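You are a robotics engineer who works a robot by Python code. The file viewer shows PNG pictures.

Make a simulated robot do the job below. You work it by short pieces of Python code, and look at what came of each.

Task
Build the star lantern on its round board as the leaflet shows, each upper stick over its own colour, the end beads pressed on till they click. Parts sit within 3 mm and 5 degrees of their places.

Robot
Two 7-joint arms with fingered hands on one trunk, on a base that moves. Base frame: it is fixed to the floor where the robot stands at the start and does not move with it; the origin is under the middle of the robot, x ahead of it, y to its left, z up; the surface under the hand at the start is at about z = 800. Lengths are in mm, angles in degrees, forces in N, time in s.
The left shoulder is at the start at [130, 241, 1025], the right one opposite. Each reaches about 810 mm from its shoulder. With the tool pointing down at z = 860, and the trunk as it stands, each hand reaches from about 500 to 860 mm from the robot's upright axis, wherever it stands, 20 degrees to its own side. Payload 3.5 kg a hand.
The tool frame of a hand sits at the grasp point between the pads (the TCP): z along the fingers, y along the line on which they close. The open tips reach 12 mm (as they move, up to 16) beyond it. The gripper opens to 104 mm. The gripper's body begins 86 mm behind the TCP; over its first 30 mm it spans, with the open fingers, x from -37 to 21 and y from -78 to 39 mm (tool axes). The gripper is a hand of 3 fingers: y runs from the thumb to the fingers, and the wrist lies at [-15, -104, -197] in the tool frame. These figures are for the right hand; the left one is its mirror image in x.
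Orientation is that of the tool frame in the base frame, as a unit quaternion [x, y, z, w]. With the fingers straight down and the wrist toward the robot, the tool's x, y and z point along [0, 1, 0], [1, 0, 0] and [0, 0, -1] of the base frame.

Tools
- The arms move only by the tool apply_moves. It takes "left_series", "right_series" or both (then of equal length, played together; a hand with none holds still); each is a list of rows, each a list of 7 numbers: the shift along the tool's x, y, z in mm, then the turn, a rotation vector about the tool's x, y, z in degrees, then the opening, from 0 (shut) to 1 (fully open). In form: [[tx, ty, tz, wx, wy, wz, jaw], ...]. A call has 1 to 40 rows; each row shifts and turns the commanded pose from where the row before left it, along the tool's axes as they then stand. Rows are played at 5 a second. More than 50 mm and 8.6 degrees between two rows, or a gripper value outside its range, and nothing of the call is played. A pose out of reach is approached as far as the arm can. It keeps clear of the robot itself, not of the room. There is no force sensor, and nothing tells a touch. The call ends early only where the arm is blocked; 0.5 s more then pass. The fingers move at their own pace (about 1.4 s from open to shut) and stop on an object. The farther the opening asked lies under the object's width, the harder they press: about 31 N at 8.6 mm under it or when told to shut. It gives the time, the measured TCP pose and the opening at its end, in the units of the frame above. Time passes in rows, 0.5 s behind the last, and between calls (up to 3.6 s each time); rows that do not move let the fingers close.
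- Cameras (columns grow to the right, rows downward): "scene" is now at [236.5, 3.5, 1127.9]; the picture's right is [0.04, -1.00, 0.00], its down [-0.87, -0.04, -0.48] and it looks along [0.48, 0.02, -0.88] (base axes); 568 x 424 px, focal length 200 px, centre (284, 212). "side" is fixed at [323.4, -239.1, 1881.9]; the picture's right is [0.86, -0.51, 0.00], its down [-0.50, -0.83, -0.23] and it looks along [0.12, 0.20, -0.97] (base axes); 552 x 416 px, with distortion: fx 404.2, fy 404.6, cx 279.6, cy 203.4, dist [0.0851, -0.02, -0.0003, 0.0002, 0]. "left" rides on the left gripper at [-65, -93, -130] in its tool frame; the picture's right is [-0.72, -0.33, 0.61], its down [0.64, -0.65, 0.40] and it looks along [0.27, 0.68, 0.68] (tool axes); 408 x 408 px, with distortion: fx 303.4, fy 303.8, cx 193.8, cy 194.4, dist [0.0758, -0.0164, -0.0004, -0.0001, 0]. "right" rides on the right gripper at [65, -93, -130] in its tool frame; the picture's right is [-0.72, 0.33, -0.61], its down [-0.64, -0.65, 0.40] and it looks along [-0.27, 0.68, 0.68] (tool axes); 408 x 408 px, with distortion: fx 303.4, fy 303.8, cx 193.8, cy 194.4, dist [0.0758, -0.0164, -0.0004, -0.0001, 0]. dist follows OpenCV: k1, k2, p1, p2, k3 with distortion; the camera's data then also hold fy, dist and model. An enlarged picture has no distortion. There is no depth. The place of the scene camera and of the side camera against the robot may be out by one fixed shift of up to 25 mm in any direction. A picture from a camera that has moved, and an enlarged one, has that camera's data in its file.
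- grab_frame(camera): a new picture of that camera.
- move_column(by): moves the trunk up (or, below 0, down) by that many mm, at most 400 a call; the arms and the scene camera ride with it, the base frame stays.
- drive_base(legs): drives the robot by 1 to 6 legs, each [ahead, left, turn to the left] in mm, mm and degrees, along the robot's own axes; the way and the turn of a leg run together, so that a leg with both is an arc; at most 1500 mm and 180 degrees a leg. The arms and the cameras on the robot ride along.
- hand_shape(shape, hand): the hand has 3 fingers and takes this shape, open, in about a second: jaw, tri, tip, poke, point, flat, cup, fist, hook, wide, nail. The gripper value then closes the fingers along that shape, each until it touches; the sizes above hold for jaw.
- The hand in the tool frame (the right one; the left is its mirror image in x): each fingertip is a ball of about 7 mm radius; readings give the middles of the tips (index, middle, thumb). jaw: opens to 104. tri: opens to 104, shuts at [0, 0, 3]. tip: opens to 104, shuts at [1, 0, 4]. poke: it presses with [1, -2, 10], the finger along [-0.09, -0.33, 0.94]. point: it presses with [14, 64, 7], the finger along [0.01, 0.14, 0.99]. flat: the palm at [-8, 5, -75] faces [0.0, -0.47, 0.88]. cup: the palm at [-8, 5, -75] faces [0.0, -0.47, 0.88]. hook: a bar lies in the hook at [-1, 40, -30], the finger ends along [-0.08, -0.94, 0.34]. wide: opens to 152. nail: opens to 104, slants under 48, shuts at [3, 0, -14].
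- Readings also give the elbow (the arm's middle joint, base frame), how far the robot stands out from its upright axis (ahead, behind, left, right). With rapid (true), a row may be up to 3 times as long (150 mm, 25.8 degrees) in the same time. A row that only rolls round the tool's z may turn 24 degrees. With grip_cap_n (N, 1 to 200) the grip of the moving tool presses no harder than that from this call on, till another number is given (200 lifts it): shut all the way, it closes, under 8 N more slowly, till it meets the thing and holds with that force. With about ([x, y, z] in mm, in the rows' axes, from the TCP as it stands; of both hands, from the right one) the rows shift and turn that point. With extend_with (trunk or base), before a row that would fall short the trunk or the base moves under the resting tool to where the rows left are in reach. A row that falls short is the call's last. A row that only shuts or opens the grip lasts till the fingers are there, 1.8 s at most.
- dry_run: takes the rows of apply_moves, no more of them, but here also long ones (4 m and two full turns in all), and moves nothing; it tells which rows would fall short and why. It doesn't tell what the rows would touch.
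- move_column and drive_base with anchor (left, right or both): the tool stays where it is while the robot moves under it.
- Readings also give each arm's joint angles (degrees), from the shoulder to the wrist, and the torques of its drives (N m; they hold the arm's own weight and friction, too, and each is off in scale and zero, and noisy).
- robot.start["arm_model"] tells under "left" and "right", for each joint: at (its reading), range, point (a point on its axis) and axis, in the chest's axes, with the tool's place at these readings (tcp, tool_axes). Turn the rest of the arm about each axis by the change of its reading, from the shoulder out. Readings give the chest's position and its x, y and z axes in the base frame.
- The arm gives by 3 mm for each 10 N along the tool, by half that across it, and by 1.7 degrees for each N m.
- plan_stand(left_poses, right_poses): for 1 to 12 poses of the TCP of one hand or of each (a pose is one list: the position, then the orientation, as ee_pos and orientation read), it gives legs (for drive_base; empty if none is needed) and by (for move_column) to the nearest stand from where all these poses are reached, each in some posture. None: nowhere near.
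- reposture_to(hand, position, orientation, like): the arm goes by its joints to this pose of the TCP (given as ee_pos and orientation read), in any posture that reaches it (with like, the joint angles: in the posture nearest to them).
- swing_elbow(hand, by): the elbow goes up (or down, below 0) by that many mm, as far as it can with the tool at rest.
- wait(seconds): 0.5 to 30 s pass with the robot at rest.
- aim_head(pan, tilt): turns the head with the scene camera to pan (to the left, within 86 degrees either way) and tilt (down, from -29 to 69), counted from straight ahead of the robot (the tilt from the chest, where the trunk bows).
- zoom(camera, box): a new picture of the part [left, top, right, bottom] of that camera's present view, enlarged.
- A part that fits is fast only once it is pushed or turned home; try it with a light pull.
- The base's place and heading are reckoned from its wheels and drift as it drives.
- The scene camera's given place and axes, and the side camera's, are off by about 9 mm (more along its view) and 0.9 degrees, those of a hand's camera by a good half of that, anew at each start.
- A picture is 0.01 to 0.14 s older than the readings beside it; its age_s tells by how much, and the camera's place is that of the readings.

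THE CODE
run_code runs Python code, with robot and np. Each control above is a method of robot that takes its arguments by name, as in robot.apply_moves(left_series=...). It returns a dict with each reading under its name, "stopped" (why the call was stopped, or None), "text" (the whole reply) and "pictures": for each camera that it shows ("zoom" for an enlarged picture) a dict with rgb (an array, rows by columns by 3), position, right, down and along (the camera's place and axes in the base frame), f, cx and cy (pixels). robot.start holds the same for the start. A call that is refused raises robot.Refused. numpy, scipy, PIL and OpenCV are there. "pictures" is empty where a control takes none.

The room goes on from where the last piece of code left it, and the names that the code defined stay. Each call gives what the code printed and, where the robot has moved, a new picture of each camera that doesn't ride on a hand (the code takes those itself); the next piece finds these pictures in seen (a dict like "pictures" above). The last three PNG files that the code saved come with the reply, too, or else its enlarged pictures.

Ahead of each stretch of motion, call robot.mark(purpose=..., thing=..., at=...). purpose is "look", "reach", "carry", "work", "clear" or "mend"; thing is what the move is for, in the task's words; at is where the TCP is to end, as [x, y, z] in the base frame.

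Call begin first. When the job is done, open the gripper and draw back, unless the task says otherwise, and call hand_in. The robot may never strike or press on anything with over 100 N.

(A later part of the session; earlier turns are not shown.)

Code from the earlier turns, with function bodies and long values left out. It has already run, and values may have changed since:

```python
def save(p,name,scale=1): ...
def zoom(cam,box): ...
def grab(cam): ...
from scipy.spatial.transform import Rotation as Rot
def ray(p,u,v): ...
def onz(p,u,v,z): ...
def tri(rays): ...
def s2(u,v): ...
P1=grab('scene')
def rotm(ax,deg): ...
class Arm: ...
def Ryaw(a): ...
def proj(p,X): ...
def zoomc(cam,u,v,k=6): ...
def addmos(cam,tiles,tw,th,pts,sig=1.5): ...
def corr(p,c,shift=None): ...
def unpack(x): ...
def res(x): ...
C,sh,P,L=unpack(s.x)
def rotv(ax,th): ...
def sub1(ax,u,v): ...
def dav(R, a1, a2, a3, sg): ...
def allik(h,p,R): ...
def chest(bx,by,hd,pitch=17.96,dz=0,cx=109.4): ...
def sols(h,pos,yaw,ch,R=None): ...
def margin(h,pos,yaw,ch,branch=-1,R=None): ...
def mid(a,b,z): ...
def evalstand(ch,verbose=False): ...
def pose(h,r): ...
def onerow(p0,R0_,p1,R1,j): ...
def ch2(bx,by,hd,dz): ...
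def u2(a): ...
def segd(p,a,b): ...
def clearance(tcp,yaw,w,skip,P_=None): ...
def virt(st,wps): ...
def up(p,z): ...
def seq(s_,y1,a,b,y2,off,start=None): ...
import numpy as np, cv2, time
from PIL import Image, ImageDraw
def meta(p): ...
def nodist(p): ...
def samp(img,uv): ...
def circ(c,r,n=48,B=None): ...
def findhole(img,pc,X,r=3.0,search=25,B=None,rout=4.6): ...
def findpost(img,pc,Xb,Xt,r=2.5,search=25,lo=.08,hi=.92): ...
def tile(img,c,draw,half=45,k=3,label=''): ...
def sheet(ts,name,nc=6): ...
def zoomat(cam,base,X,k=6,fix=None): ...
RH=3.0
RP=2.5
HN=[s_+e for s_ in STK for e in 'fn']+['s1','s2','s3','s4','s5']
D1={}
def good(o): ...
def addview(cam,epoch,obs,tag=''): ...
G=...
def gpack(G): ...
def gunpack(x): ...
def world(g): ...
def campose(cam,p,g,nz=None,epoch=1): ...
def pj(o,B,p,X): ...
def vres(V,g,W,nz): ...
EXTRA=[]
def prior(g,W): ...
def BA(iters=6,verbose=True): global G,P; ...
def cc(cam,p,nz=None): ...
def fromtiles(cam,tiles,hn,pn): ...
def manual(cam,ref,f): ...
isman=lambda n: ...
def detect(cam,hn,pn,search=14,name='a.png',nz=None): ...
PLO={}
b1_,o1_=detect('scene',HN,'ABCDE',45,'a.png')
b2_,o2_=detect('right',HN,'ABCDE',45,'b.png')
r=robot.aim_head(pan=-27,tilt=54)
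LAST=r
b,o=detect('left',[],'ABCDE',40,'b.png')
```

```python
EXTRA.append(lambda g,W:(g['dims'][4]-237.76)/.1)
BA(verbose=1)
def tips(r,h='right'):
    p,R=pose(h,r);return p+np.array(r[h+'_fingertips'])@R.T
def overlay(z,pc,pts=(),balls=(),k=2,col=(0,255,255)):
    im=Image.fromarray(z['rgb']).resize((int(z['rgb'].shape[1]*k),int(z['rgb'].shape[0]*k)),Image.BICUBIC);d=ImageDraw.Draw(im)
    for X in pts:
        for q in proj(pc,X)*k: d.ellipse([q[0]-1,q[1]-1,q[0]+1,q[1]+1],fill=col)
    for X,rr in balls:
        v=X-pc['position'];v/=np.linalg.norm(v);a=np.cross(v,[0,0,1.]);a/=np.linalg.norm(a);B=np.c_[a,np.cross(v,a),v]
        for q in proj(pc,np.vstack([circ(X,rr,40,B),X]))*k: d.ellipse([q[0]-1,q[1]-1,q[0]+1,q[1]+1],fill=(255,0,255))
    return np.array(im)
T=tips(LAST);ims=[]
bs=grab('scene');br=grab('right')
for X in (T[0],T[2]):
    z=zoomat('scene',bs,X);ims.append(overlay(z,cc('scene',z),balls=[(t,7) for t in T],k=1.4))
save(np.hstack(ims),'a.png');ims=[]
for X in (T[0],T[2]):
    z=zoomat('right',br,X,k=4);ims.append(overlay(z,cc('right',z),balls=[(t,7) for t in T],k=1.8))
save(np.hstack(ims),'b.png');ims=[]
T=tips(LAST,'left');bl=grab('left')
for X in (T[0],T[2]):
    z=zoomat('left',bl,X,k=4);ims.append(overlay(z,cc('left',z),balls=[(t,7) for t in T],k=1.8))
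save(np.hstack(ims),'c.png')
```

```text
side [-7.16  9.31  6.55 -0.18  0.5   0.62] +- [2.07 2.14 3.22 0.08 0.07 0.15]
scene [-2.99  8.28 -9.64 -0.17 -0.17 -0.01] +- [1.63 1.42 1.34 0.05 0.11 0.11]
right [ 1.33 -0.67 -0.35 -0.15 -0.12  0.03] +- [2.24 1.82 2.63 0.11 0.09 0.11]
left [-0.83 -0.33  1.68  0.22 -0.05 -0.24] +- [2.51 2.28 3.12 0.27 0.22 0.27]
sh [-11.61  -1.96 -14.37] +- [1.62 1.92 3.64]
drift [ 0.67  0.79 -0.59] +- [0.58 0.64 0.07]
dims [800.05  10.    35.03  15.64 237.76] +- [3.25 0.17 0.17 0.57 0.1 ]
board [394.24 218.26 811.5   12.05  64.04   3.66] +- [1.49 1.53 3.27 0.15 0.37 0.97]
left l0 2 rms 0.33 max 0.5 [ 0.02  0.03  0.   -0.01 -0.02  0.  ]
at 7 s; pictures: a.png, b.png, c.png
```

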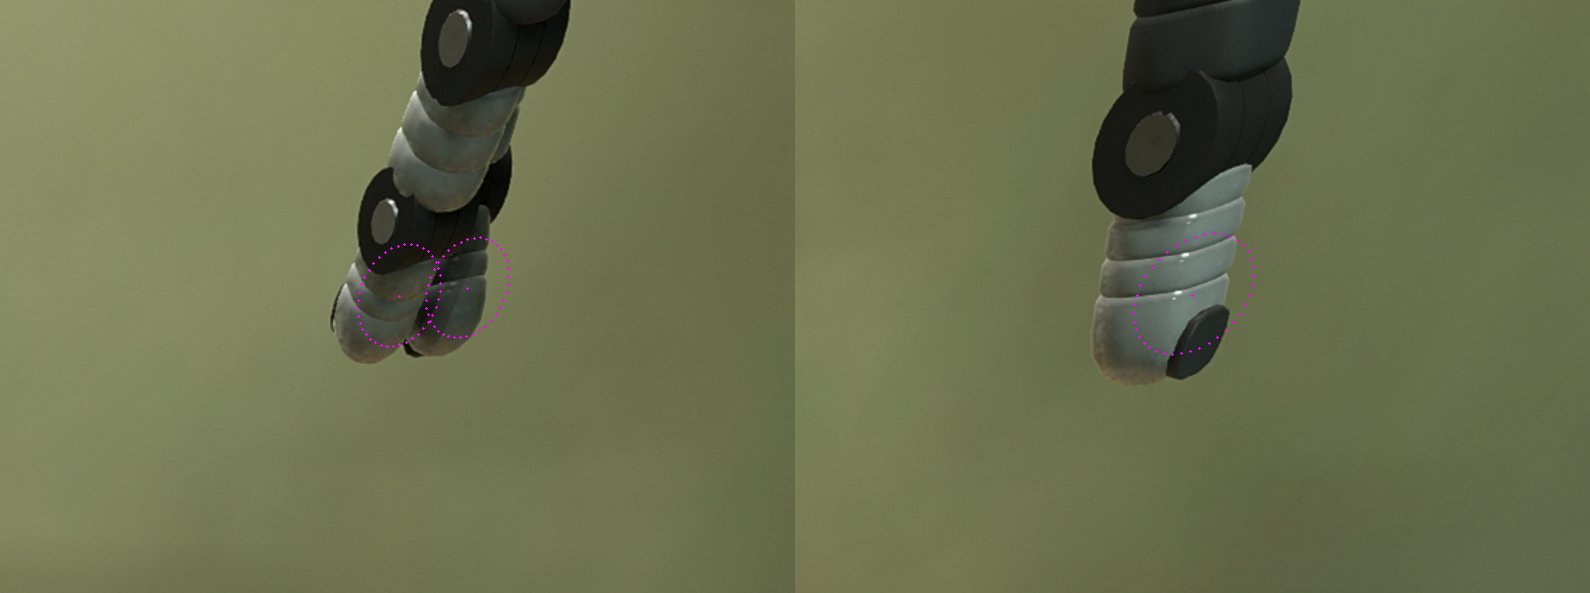

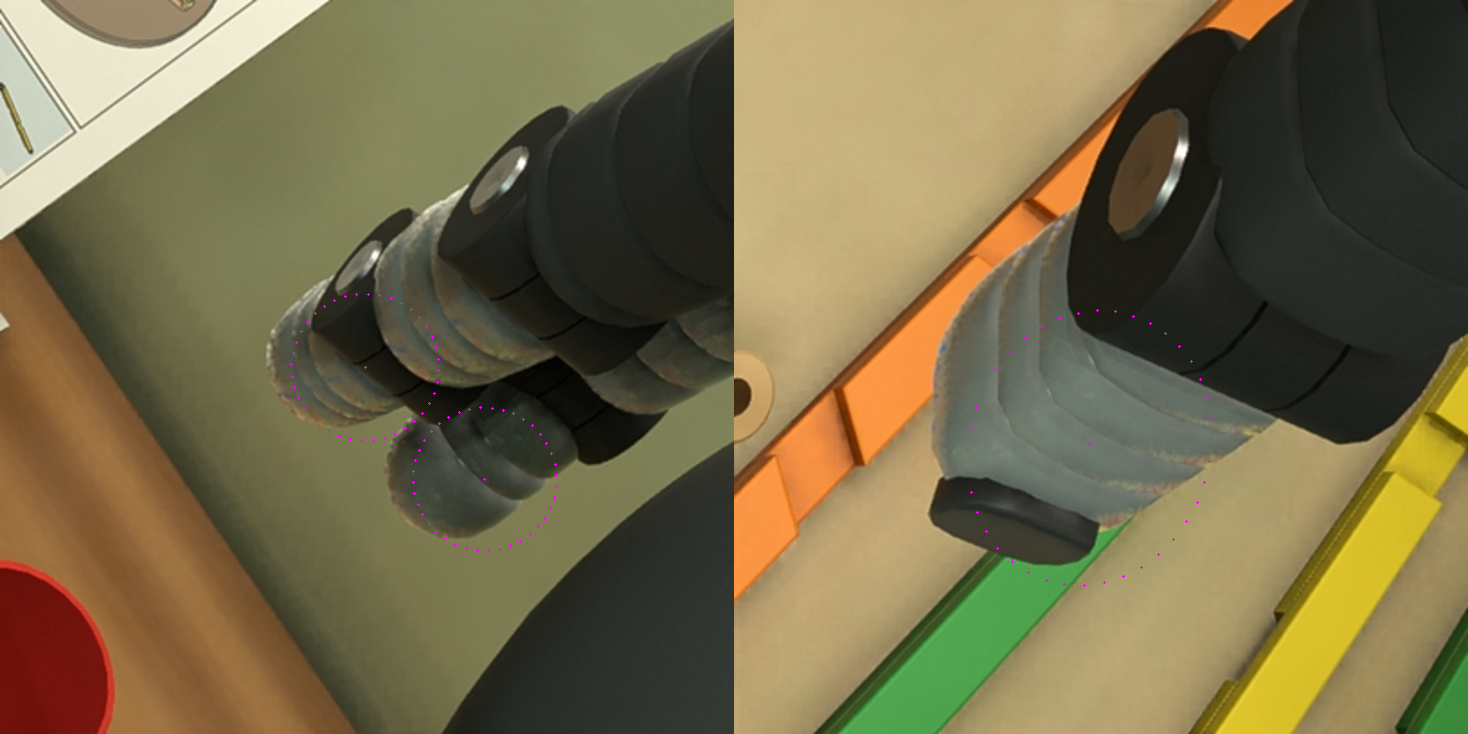

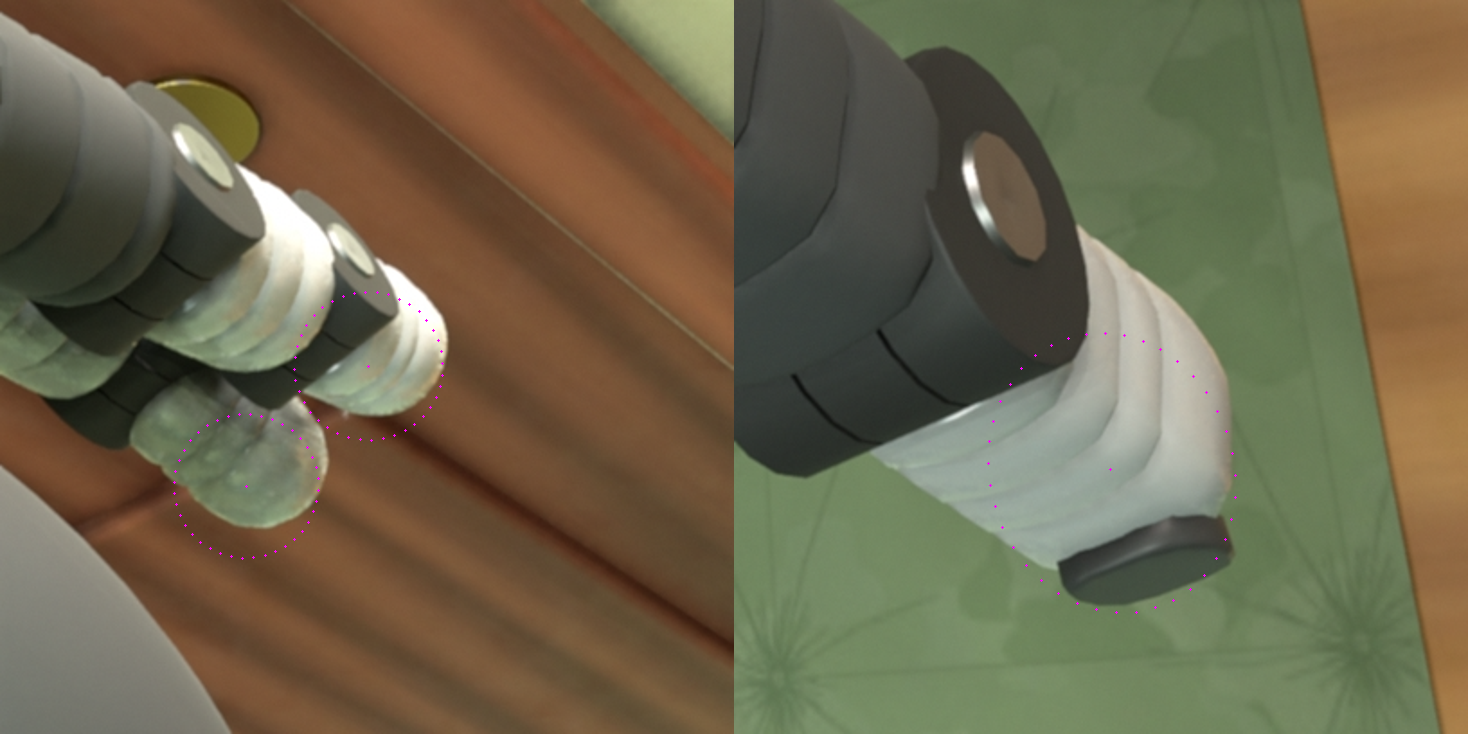

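```python
T=tips(LAST);TO=[]
zs=[zoomat('scene',bs,X) for X in (T[0],T[2])];zr=[zoomat('right',br,X,k=4) for X in (T[0],T[2])]
for cam,z,X,uv,sg in (('scene',zs[0],T[0],np.array([372,326])/1.4,6),('scene',zs[0],T[1],np.array([452,318])/1.4,6),('scene',zs[1],T[2],np.array([1152-795,325])/1.4,8),
                   ('right',zr[0],T[0],np.array([333,360])/1.8,7),('right',zr[0],T[1],np.array([455,472])/1.8,7),('right',zr[1],T[2],np.array([1040-734,435])/1.8,14)):
    TO.append((cam,meta(z),X.copy(),uv,sg))
def tipres(g,W):
    r=[]
    for cam,p,X,uv,sg in TO:
        o,B=campose(cam,p,g);r+=list((pj(o,B,p,X)-uv)/sg)
    return r
EXTRA.append(tipres)
BA(verbose=1);print(np.round(tipres(G,P),1))
pt,Rt=pose('right',LAST)
for nm,a,b in (('thumbpiv',(zs[1],(1155-795)/1.4,143/1.4),(zr[1],(1148-734)/1.8,172/1.8)),('idx dist',(zs[0],385/1.4,221/1.4),(zr[0],359/1.8,268/1.8)),('idx mid',(zs[0],455/1.4,38/1.4),(zr[0],500/1.8,180/1.8))):
    X,e=tri([ray(cc('scene',a[0]),*a[1:]),ray(cc('right',b[0]),*b[1:])]);print(nm,Rt.T@(X-pt),e)
for n in P:print(n,P[n],end='; ')
```

```text
side [-6.61 10.08  2.53 -0.18  0.52  0.71] +- [1.63 1.57 0.99 0.08 0.07 0.12]
scene [ -2.46   8.07 -10.    -0.15  -0.09   0.06] +- [1.59 1.41 1.32 0.05 0.09 0.09]
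right [ 4.39 -0.66 -2.99 -0.22 -0.08  0.1 ] +- [0.68 0.64 1.21 0.09 0.08 0.1 ]
left [ 0.16 -1.    0.79  0.26  0.   -0.21] +- [2.4  2.2  3.03 0.27 0.21 0.27]
sh [-11.76  -2.9  -10.95] +- [1.34 1.74 1.96]
drift [ 0.94  0.64 -0.58] +- [0.54 0.6  0.07]
dims [803.8   10.    35.03  15.63 237.75] +- [0.87 0.17 0.17 0.57 0.1 ]
board [394.62 216.44 815.28  11.95  64.03   3.67] +- [1.21 0.7  0.91 0.12 0.37 0.97]
left l0 2 rms 0.30 max 0.4 [ 0.03 -0.   -0.   -0.01 -0.02  0.  ]
[ 0.9 -0.3 -0.5 -0.3  0.8  0.1 -0.2  0.5 -0.4  0.3  0.3 -0.7]
thumbpiv [ 10.  -52.2 -19.1] [0.3, 0.3]
idx dist [ 14.2  52.9 -12.5] [0.3, 0.3]
idx mid [ 16.2  44.1 -36.2] [0.4, 0.4]
r1f [ 721.5 -358.5  808.8]; r1n [ 488.5 -405.8  808.8]; r2f [ 784.6 -381.6  808.8]; r2n [ 553.2 -436.3  808.8]; o1f [ 682.1 -170.5  813.8]; o1n [ 448.8 -216.6  808.8]; o2f [390.3 -84.5 813.8]; o2n [ 437.5 -317.5  808.8]; y1f [ 748.9 -256.7  813.8]; y1n [ 517.8 -312.6  808.8]; y2f [ 657.8 -444.4  813.8]; y2n [ 424.8 -491.6  808.8]; g1f [ 726.2 -216.7  808.8]; g1n [ 491.3 -252.8  813.8]; g2f [ 763.5 -290.7  813.8]; g2n [ 533.3 -350.1  808.8]; b1f [637.6 -28.5 813.8]; b1n [ 436.  -154.6  813.8]; b2f [ 359.9 -146.   813.8]; b2n [ 407.1 -379.1  813.8]; s1 [ 677.9 -133.2  838.8]; s2 [ 713.7 -178.5  838.8]; s3 [ 519.4 -175.8  838.8]; s4 [ 472.4 -181.5  838.8]; s5 [ 792.  -411.   838.8]; k1 [ 719.6 -124.7  819.4]; k2 [ 767.  -339.3  819.4]; k3 [ 731.4 -428.   819.4]; k4 [ 503.1 -376.7  819.4]; k5 [ 471.5 -363.4  819.4]; Ab [516.9 242.3 815.3]; At [516.9 242.3 879.3]; Db [407.8 340.7 815.3]; Dt [407.8 340.7 879.3]; Bb [280.5 267.4 815.3]; Bt [280.5 267.4 879.3]; Eb [310.9 123.6 815.3]; Et [310.9 123.6 879.3]; Cb [457.  108.1 815.3]; Ct [457.  108.1 879.3]; O [394.6 216.4 819. ];
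at 7 s; pictures: 265_zoom.png, 266_zoom.png, 267_zoom.png
```

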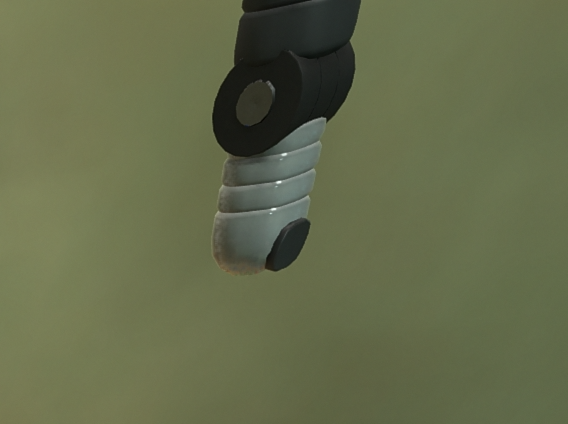

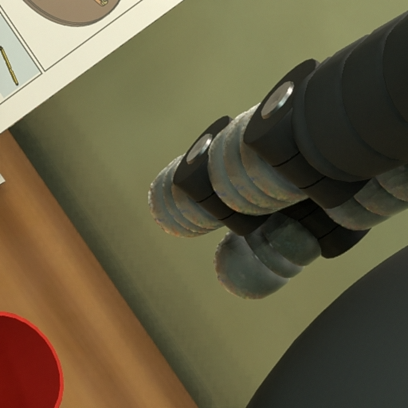

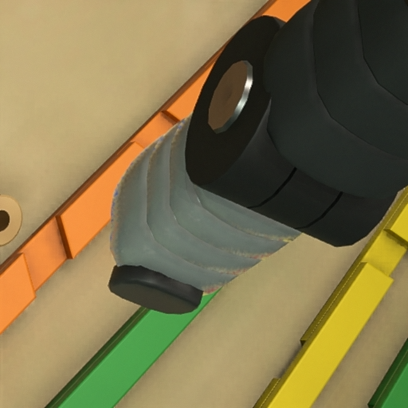

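```python
bs=grab('scene');bd=grab('side');cs=cc('scene',bs);cd=cc('side',bd)
LTR,e=tri([ray(cs,295.5,52.5),ray(cd,379.5,78.5)]);print(LTR,e)
LBR,e=tri([ray(cs,297,171),ray(cd,319.5,161.5)]);print(LBR,e)
LBL,e=tri([ray(cs,158,183),ray(cd,218,64)]);print(LBL,e)
src3='''
def yawof(R): return np.degrees(np.arctan2(R[1,1],R[0,1]))
def plan(p0,y0,j0,wps,vmax=44.,acc=14.,vend=None):
    """wps: list of (pos,yaw,jaw,blend radius); returns samples (x,y,z,yaw,jaw)"""
    KY=44/8.2
    V=[np.r_[p0,y0*KY,j0]]+[np.r_[w[0],w[1]*KY,w[2]] for w in wps];B=[0]+[w[3] if len(w)>3 else 0 for w in wps]
    nrm=lambda d:max(np.linalg.norm(d[:3]),abs(d[3]))
    pts=[V[0]]
    for i in range(1,len(V)):
        if i==len(V)-1 or B[i]==0: pts.append(V[i]);continue
        a,b=V[i-1]-V[i],V[i+1]-V[i]
        la=min(B[i]/max(nrm(a),1e-6),1 if i==1 or B[i-1]==0 else .5);lb=min(B[i]/max(nrm(b),1e-6),1 if i==len(V)-2 or B[i+1]==0 else .5)
        for t in np.linspace(0,1,25): pts.append(V[i]+a*la*(1-t)**2+b*lb*t*t)
    pts=np.array(pts);s=np.r_[0,np.cumsum([nrm(d)+1e-6 for d in np.diff(pts,axis=0)])];S=s[-1]
    for n in range(1,200):
        k=np.arange(n);v=np.minimum(np.minimum((k+.6)*acc,(n-k-.5)*(vend or acc)),vmax)
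        if v.sum()>=S: break
    v*=S/v.sum();ss=np.cumsum(v)
    o=np.stack([np.interp(ss,s,pts[:,i]) for i in range(5)],1);o[:,3]/=KY;return o
def torows(p,R,samples,tilt=None):
    rows=[]
    for q in samples:
        R1=Ryaw(q[3]);R1=R1 if tilt is None else tilt@R1
        rows.append([float(x) for x in onerow(p,R,q[:3],R1,float(np.clip(q[4],0,1)))]);p,R=q[:3].copy(),R1
    return rows,p,R
LN=np.cross(LBL-LBR,LTR-LBR);LN/=np.linalg.norm(LN);LN*=-np.sign(LN[0]);LU=(LBL-LBR)/np.linalg.norm(LBL-LBR);LV=np.cross(LN,LU);LV*=np.sign(LV[2])
def leafd(X):
    d=np.atleast_2d(X)-LBR;u=d@LU;v=d@LV;n=d@LN
    du=np.maximum(0,np.maximum(-u,u-np.linalg.norm(LBL-LBR)));dv=np.maximum(0,v-(LTR-LBR)@LV)
    return np.sqrt(du**2+dv**2+np.maximum(n,0)**2).min()
def check(samples,held=None):
    m=[]
    for q in samples:
        R=Ryaw(q[3]);f=lambda X:q[:3]+np.atleast_2d(X)@R.T
        d=[leafd(f([0,0,0]))-35,leafd(f([65,-93,-130]))-30,leafd(f([-15,-104,-197]))-70,leafd(f([0,-10,-90]))-60]
        if held is not None: d.append(leafd(f([[x,0,5] for x in np.linspace(held[0],held[1],12)]))-10)
        m.append(d)
    return np.min(m,0)
def go(wps,purpose=None,thing=None,held=None,dry=False,tilt=None,extra=0,cap=None,**kw):
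    global CMD,LAST
    sm=plan(CMD['p'],CMD['yaw'],CMD['jaw'],wps,**kw)
    if extra: sm=np.vstack([sm]+[sm[-1:]]*extra)
    rows,p,R=torows(CMD['p'],CMD['R'],sm,tilt)
    cl=check(sm,held)
    if cl.min()<8: print('leaflet too near',cl);raise RuntimeError('leaflet')
    if len(rows)>40: raise RuntimeError('rows %d'%len(rows))
    t=robot.dry_run(right_series=rows)['text'].split('\\n')[0]
    if dry or not t.startswith('every row'):
        print('DRY',len(rows),t,cl)
        if dry: return sm
        raise RuntimeError('reach')
    if purpose: robot.mark(purpose=purpose,thing=thing,at=[float(x) for x in p])
    r=robot.apply_moves(right_series=rows,**({'grip_cap_n':cap} if cap else {}));LAST=r
    CMD=dict(p=p,R=R,yaw=sm[-1,3],jaw=sm[-1,4]);report(len(rows));return r
def report(n=0):
    r=LAST;p,R=pose('right',r);e=np.degrees(Rot.from_matrix(R@CMD['R'].T).as_rotvec())
    with np.printoptions(precision=2):
        print('rows',n,'t',r['time'],'stopped',r['stopped'],'| cmd',CMD['p'],round(CMD['yaw'],2),'meas-cmd',p-CMD['p'],e,'w',r['right_width'],'\\n  tips',r['right_fingertips'],'q',r['right_joint angles'],'chest',r['chest position'])
def grip(j,cap=None,n=1):
    global LAST
    LAST=robot.apply_moves(right_series=[[0,0,0,0,0,0,j]]*n,**({'grip_cap_n':cap} if cap else {}));CMD['jaw']=j;report(n)
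'''
exec(src3)
p,R=pose('right',LAST);CMD=dict(p=p,R=R,yaw=yawof(R),jaw=1.);print(CMD)
def stickgrasp(s_,yaw0,off):
    d=P[s_+'f']-P[s_+'n'];a=np.degrees(np.arctan2(d[1],d[0]))+90
    yaw=yaw0+((a-yaw0+90)%180-90)
    return mid(s_+'f',s_+'n',G['dims'][0])+off*u2(yaw+90),yaw
gp,gy=stickgrasp('r1',102,55);print(gp,gy,clearance(gp,gy,26,['r1']))
sm=go([(up(gp,930),gy,.25,120),(up(gp,850),gy,.25)],dry=True);print(sm)
z1=zoomat('side',bd,[690,-40,840]);z2=zoomat('scene',bs,[690,-40,840]);z3=zoomat('scene',bs,[450,-450,810])
save(np.hstack([z1['rgb'][:416],z2['rgb'][:416],z3['rgb'][:416]]),'a.png')
```

```text
[ 753.8   38.9 1064.6] [2.3, 2.3]
[611.4  12.9 800.5] [0.2, 0.2]
[519.1 420.1 805.8] [1.0, 1.0]
{'p': array([ 483.1, -101.9, 1141.5]), 'R': array([[-0.5,  0.8, -0. ],
       [ 0.8,  0.5, -0. ],
       [-0. , -0. , -1. ]]), 'yaw': np.float64(32.00160878056233), 'jaw': 1.0}
[ 551.1 -393.1  803.8] 101.4672133977344 (np.float64(9.1), 't', 'r2')
DRY 13 every row is in reach [271.1 425.8 416.9 295.6]
[[ 484.6 -108.4 1136.8   33.6    1. ]
 [ 488.7 -125.9 1124.1   37.7    0.9]
 [ 495.3 -154.2 1103.5   44.5    0.9]
 [ 503.3 -188.4 1078.6   52.6    0.8]
 [ 511.3 -222.7 1053.8   60.8    0.7]
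 [ 519.3 -256.9 1028.9   69.     0.6]
 [ 527.3 -291.2 1004.    77.2    0.5]
 [ 535.2 -325.   977.7   85.2    0.4]
 [ 542.2 -355.2  946.8   92.4    0.3]
 [ 547.8 -378.8  910.5   98.1    0.3]
 [ 550.4 -390.2  877.7  100.8    0.3]
 [ 551.  -392.9  857.   101.4    0.3]
 [ 551.1 -393.1  850.   101.5    0.2]]
at 7 s; pictures: scene, side, a.png
```

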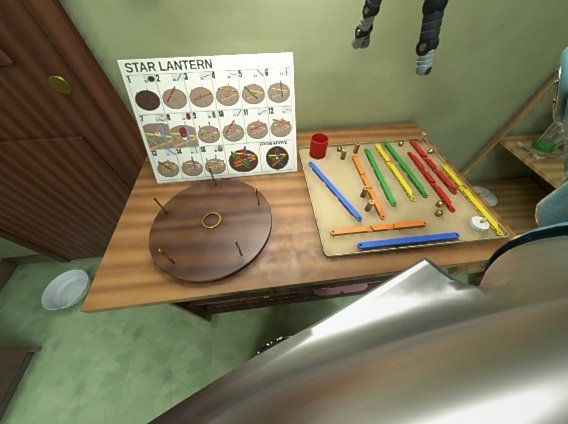

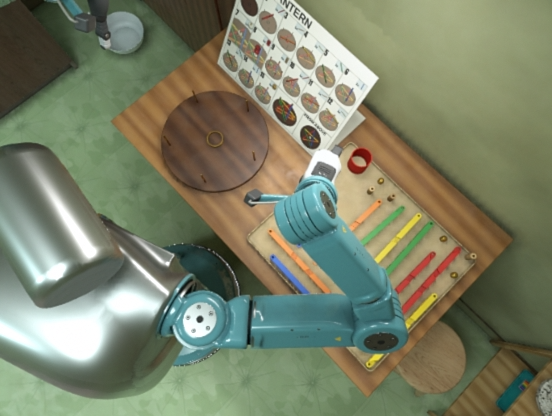

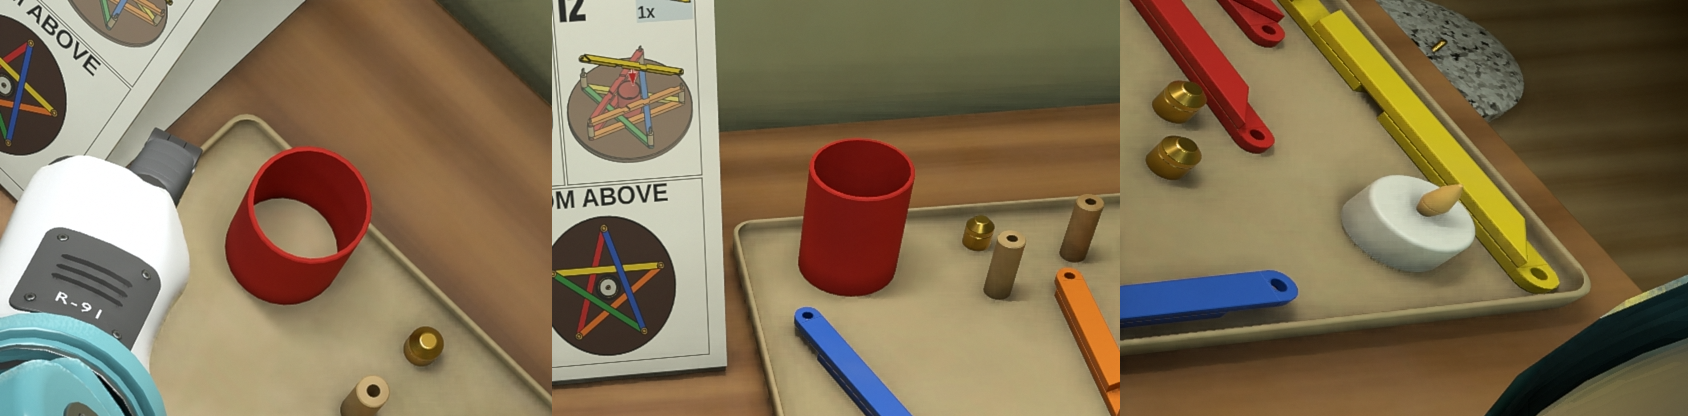

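```python
r=go([(up(gp,930),gy,.25,120),(up(gp,850),gy,.25)],'reach','red stick')
b,o=detect('right',HN,'ABCDE',40,'a.png');save(b,'b.png',2)
```

```text
rows 13 t 10.0 stopped None | cmd [ 551.09 -393.07  850.  ] 101.47 meas-cmd [ 0.41  0.87 -0.7 ] [ 0.02 -0.23 -0.1 ] w 23.7 
  tips [[6.3, 19.4, 4.2], [-11.5, 20.6, 3.6], [-0.2, -19.0, 3.3]] q [82.6, 100.4, -92.8, 72.4, 137.1, -80.0, -108.7] chest [37.6, -11.6, 1130.1]
at 10 s; pictures: scene, side, a.png, b.png
```

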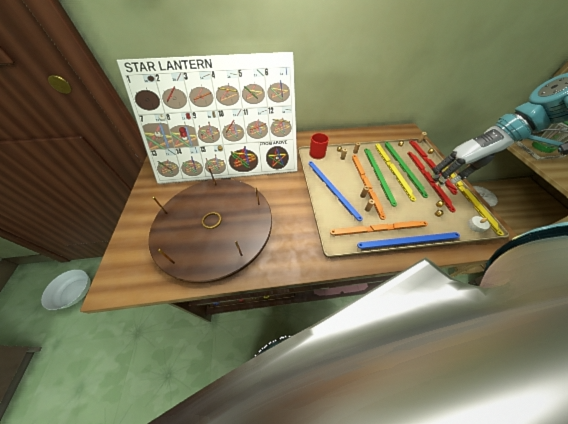

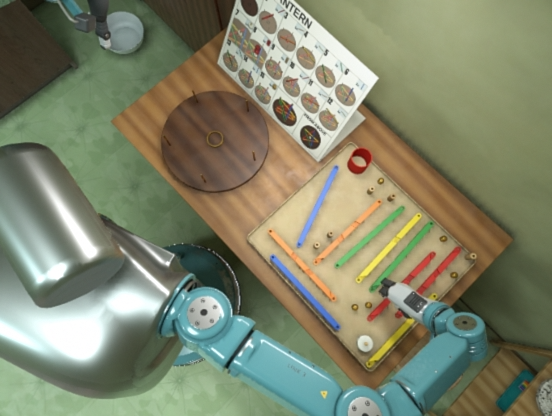

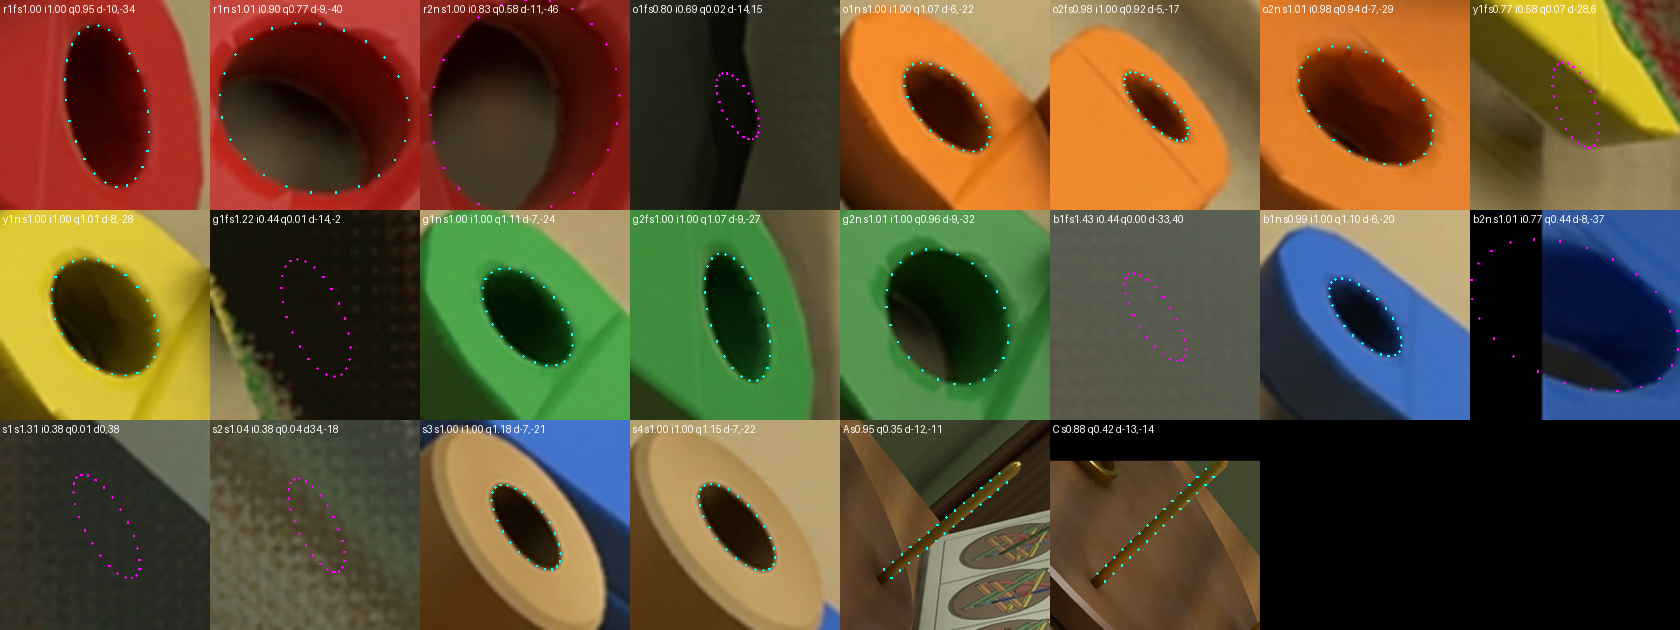

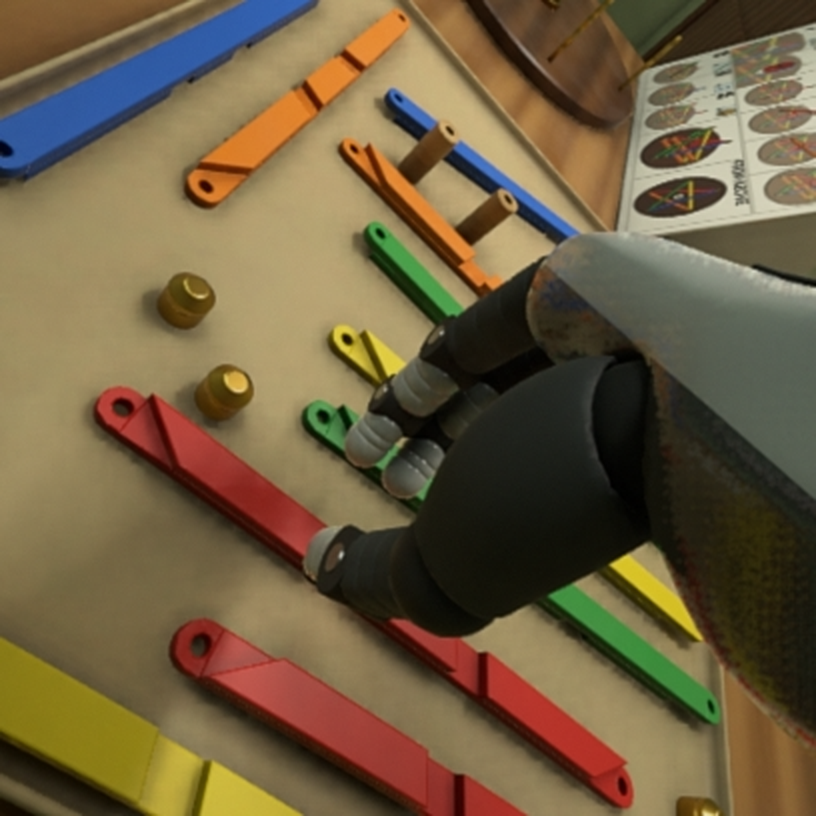

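```python
addview('right',1,o,'r3')
BA()
print(np.round(tipres(G,P),1))
gp2,gy2=stickgrasp('r1',102,55);print(gp2,gy2,gp)
T=tips(LAST);bs=grab('scene');bd=grab('side');ims=[]
for cam,bb in (('scene',bs),('side',bd),('right',b)):
    z=zoomat(cam,bb,T.mean(0),k=6 if cam!='right' else 3);ims.append(overlay(z,cc(cam,z),balls=[(t,7) for t in T],k=1.5)[:612])
save(np.hstack(ims),'a.png')
```

```text
side [-9.01 11.41  1.31 -0.16  0.55  0.87] +- [1.2  1.45 0.88 0.07 0.06 0.1 ]
scene [-2.73  8.47 -9.68 -0.17 -0.    0.15] +- [1.59 1.4  1.31 0.05 0.09 0.08]
right [ 3.73 -0.22 -5.22 -0.31 -0.03  0.2 ] +- [0.57 0.58 0.69 0.08 0.07 0.08]
left [ 0.15 -0.31  0.08  0.21  0.03 -0.19] +- [2.38 2.15 3.02 0.27 0.21 0.27]
sh [-13.41  -2.26  -9.51] +- [1.1  1.69 1.87]
drift [ 0.46  0.36 -0.63] +- [0.51 0.58 0.06]
dims [804.82   9.99  34.99  15.62 237.72] +- [0.71 0.12 0.12 0.56 0.1 ]
board [393.02 216.35 816.36  11.78  64.01   3.67] +- [0.92 0.53 0.78 0.1  0.37 0.97]
side side 63 rms 0.38 max 1.8 [0. 0. 0. 0. 0. 0.]
scene s0 43 rms 0.33 max 1.1 [-0.04  0.13  0.06  0.06  0.02  0.  ]
scene s1 16 rms 0.56 max 1.5 [-0.23 -0.04  0.02 -0.02 -0.07  0.  ]
scene s2 23 rms 0.27 max 1.1 [ 0.31  0.06 -0.04 -0.02 -0.    0.01]
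right r0 15 rms 0.23 max 0.8 [-0.36 -0.61 -0.28 -0.02 -0.01 -0.05]
right r1 17 rms 0.28 max 0.8 [ 0.32  0.45 -0.17  0.03  0.03  0.07]
scene s3 6 rms 0.90 max 2.0 [-0.03 -0.08 -0.01 -0.03 -0.02 -0.05]
right r2 8 rms 0.29 max 0.6 [-0.45  0.3   0.82  0.02 -0.02  0.01]
scene s4 26 rms 0.30 max 1.2 [-0.02 -0.09 -0.01  0.04  0.02 -0.03]
left l0 2 rms 0.37 max 0.5 [ 0.01 -0.   -0.   -0.01 -0.02 -0.  ]
right r3 14 rms 0.42 max 1.3 [ 0.51 -0.12 -0.38 -0.02 -0.01 -0.05]
[ 0.6 -0.  -0.9 -0.   0.2  0.2  0.2 -0.1 -0.2 -0.4  1.1 -1.9]
[ 547.7 -393.5  804.8] 101.30238175079782 [ 551.1 -393.1  803.8]
at 10 s; pictures: none, as the robot has not moved
```

```python
ims=[]
for cam,bb in (('scene',bs),('side',bd),('right',b)):
    z=zoomat(cam,bb,T.mean(0),k=6 if cam!='right' else 3)
    pc=cc(cam,z);c=proj(pc,T.mean(0))[0]
    im=overlay(z,pc,balls=[(t,7) for t in T],k=2)
    if cam!='right':
        x,y=(c*2).astype(int);im=cv2.resize(im[max(0,y-200):y+200,x-200:x+200],(816,816),interpolation=cv2.INTER_CUBIC)
    ims.append(im)
save(np.hstack(ims[:2]),'a.png');save(ims[2],'b.png')
```

```text
at 10 s; pictures: a.png, b.png
```

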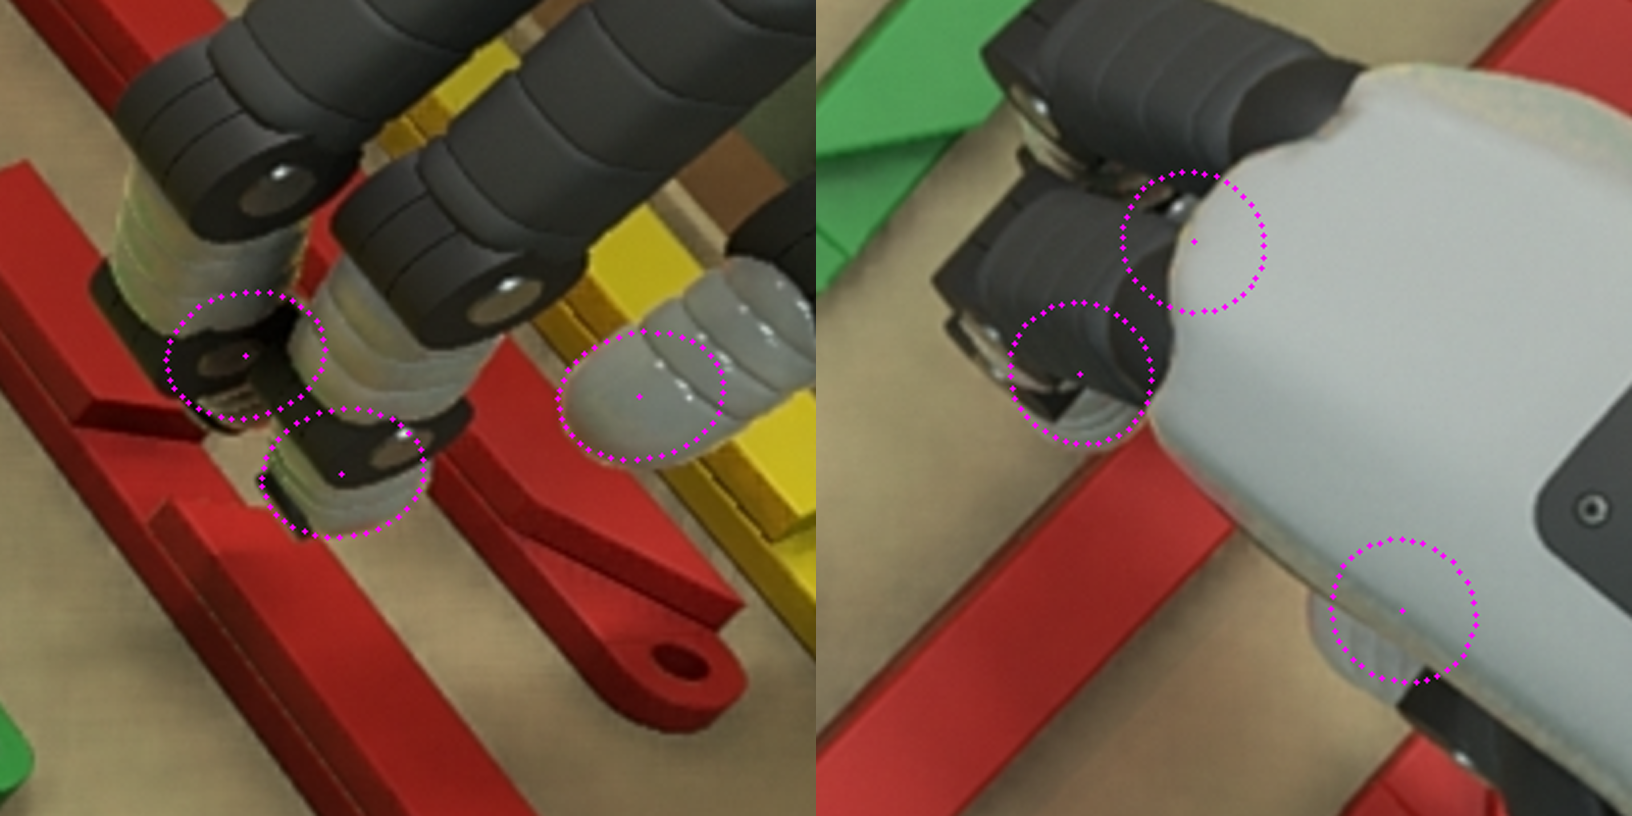

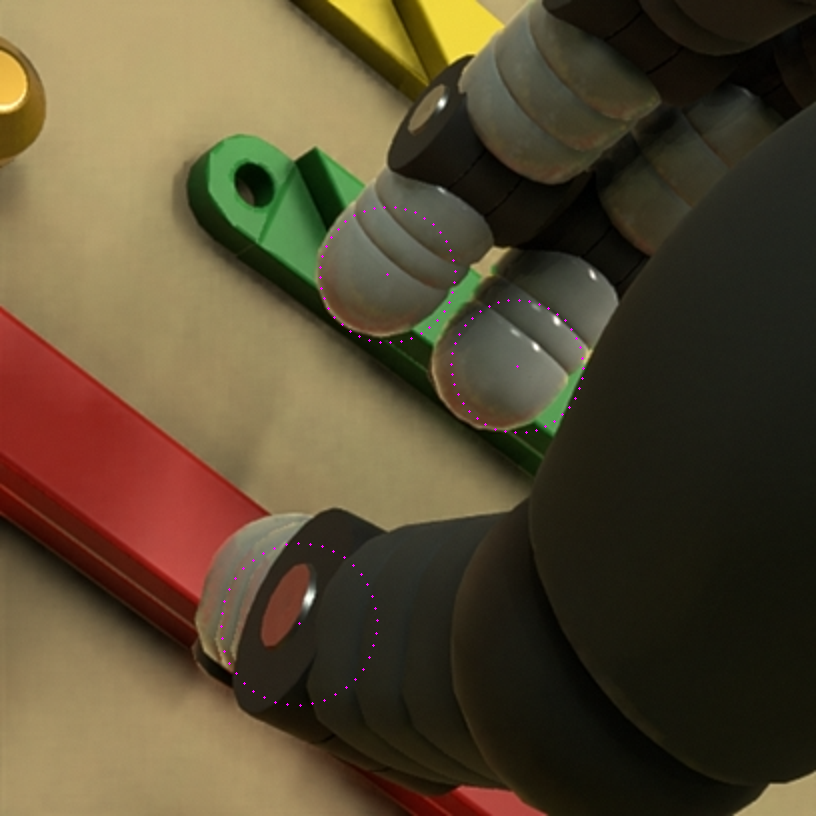

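```python
gp,gy=stickgrasp('r1',102,53)
r=go([(up(gp,835)-[.4,.8,0],gy,.25,10),(up(gp,817)-[.4,.8,0],gy,.25)],'reach','red stick',acc=10)
print(LAST['right_joint torques'])
b,o=detect('right',HN,'',12,None);addview('right',1,o,'r4');BA(verbose=2)
grip(0,cap=18)
b=grab('right');save(b,'b.png',2)
T=tips(LAST);bs=grab('scene');z=zoomat('scene',bs,T.mean(0));save(z,'a.png',2)
```

```text
rows 4 t 11.2 stopped None | cmd [ 549.25 -393.9   817.  ] 101.3 meas-cmd [0.95 2.9  0.5 ] [ 0.02 -0.23  0.06] w 25.4 
  tips [[6.3, 19.4, 4.2], [-11.5, 20.6, 3.6], [0.4, -20.9, 2.9]] q [80.5, 98.3, -97.5, 70.7, 140.8, -75.5, -113.3] chest [37.6, -11.5, 1130.2]
[2.42, 4.17, 4.78, -0.5, 0.25, -0.11, 0.02]
side [-9.12 11.41  1.21 -0.17  0.55  0.88] +- [1.15 1.43 0.88 0.07 0.06 0.1 ]
scene [-2.81  8.53 -9.62 -0.17  0.    0.15] +- [1.58 1.39 1.31 0.05 0.09 0.08]
right [ 3.73 -0.24 -5.45 -0.32 -0.01  0.21] +- [0.55 0.57 0.64 0.07 0.06 0.08]
left [ 0.14 -0.24  0.03  0.21  0.03 -0.19] +- [2.38 2.15 3.02 0.27 0.21 0.27]
sh [-13.52  -2.28  -9.42] +- [1.08 1.68 1.86]
drift [ 0.42  0.28 -0.62] +- [0.51 0.57 0.06]
dims [804.77  10.    35.    15.63 237.73] +- [0.7  0.09 0.09 0.56 0.1 ]
board [392.88 216.35 816.33  11.77  64.02   3.67] +- [0.9  0.51 0.77 0.1  0.37 0.97]
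right r3 14 rms 0.42 max 1.2 [ 0.31 -0.05 -0.57 -0.02 -0.   -0.03]
right r4 10 rms 0.13 max 0.3 [ 0.23 -0.08  0.55  0.03 -0.01 -0.05]
rows 1 t 12.7 stopped None | cmd [ 549.25 -393.9   817.  ] 101.3 meas-cmd [0.85 3.   0.2 ] [ 0.02 -0.23  0.06] w 9.7 
  tips [[6.3, 10.9, 4.0], [-11.1, 11.7, 4.3], [-0.1, -12.2, 3.2]] q [80.4, 98.2, -97.6, 70.7, 140.8, -75.5, -113.4] chest [37.5, -11.5, 1130.1]
at 13 s; pictures: scene, side, b.png, a.png
```

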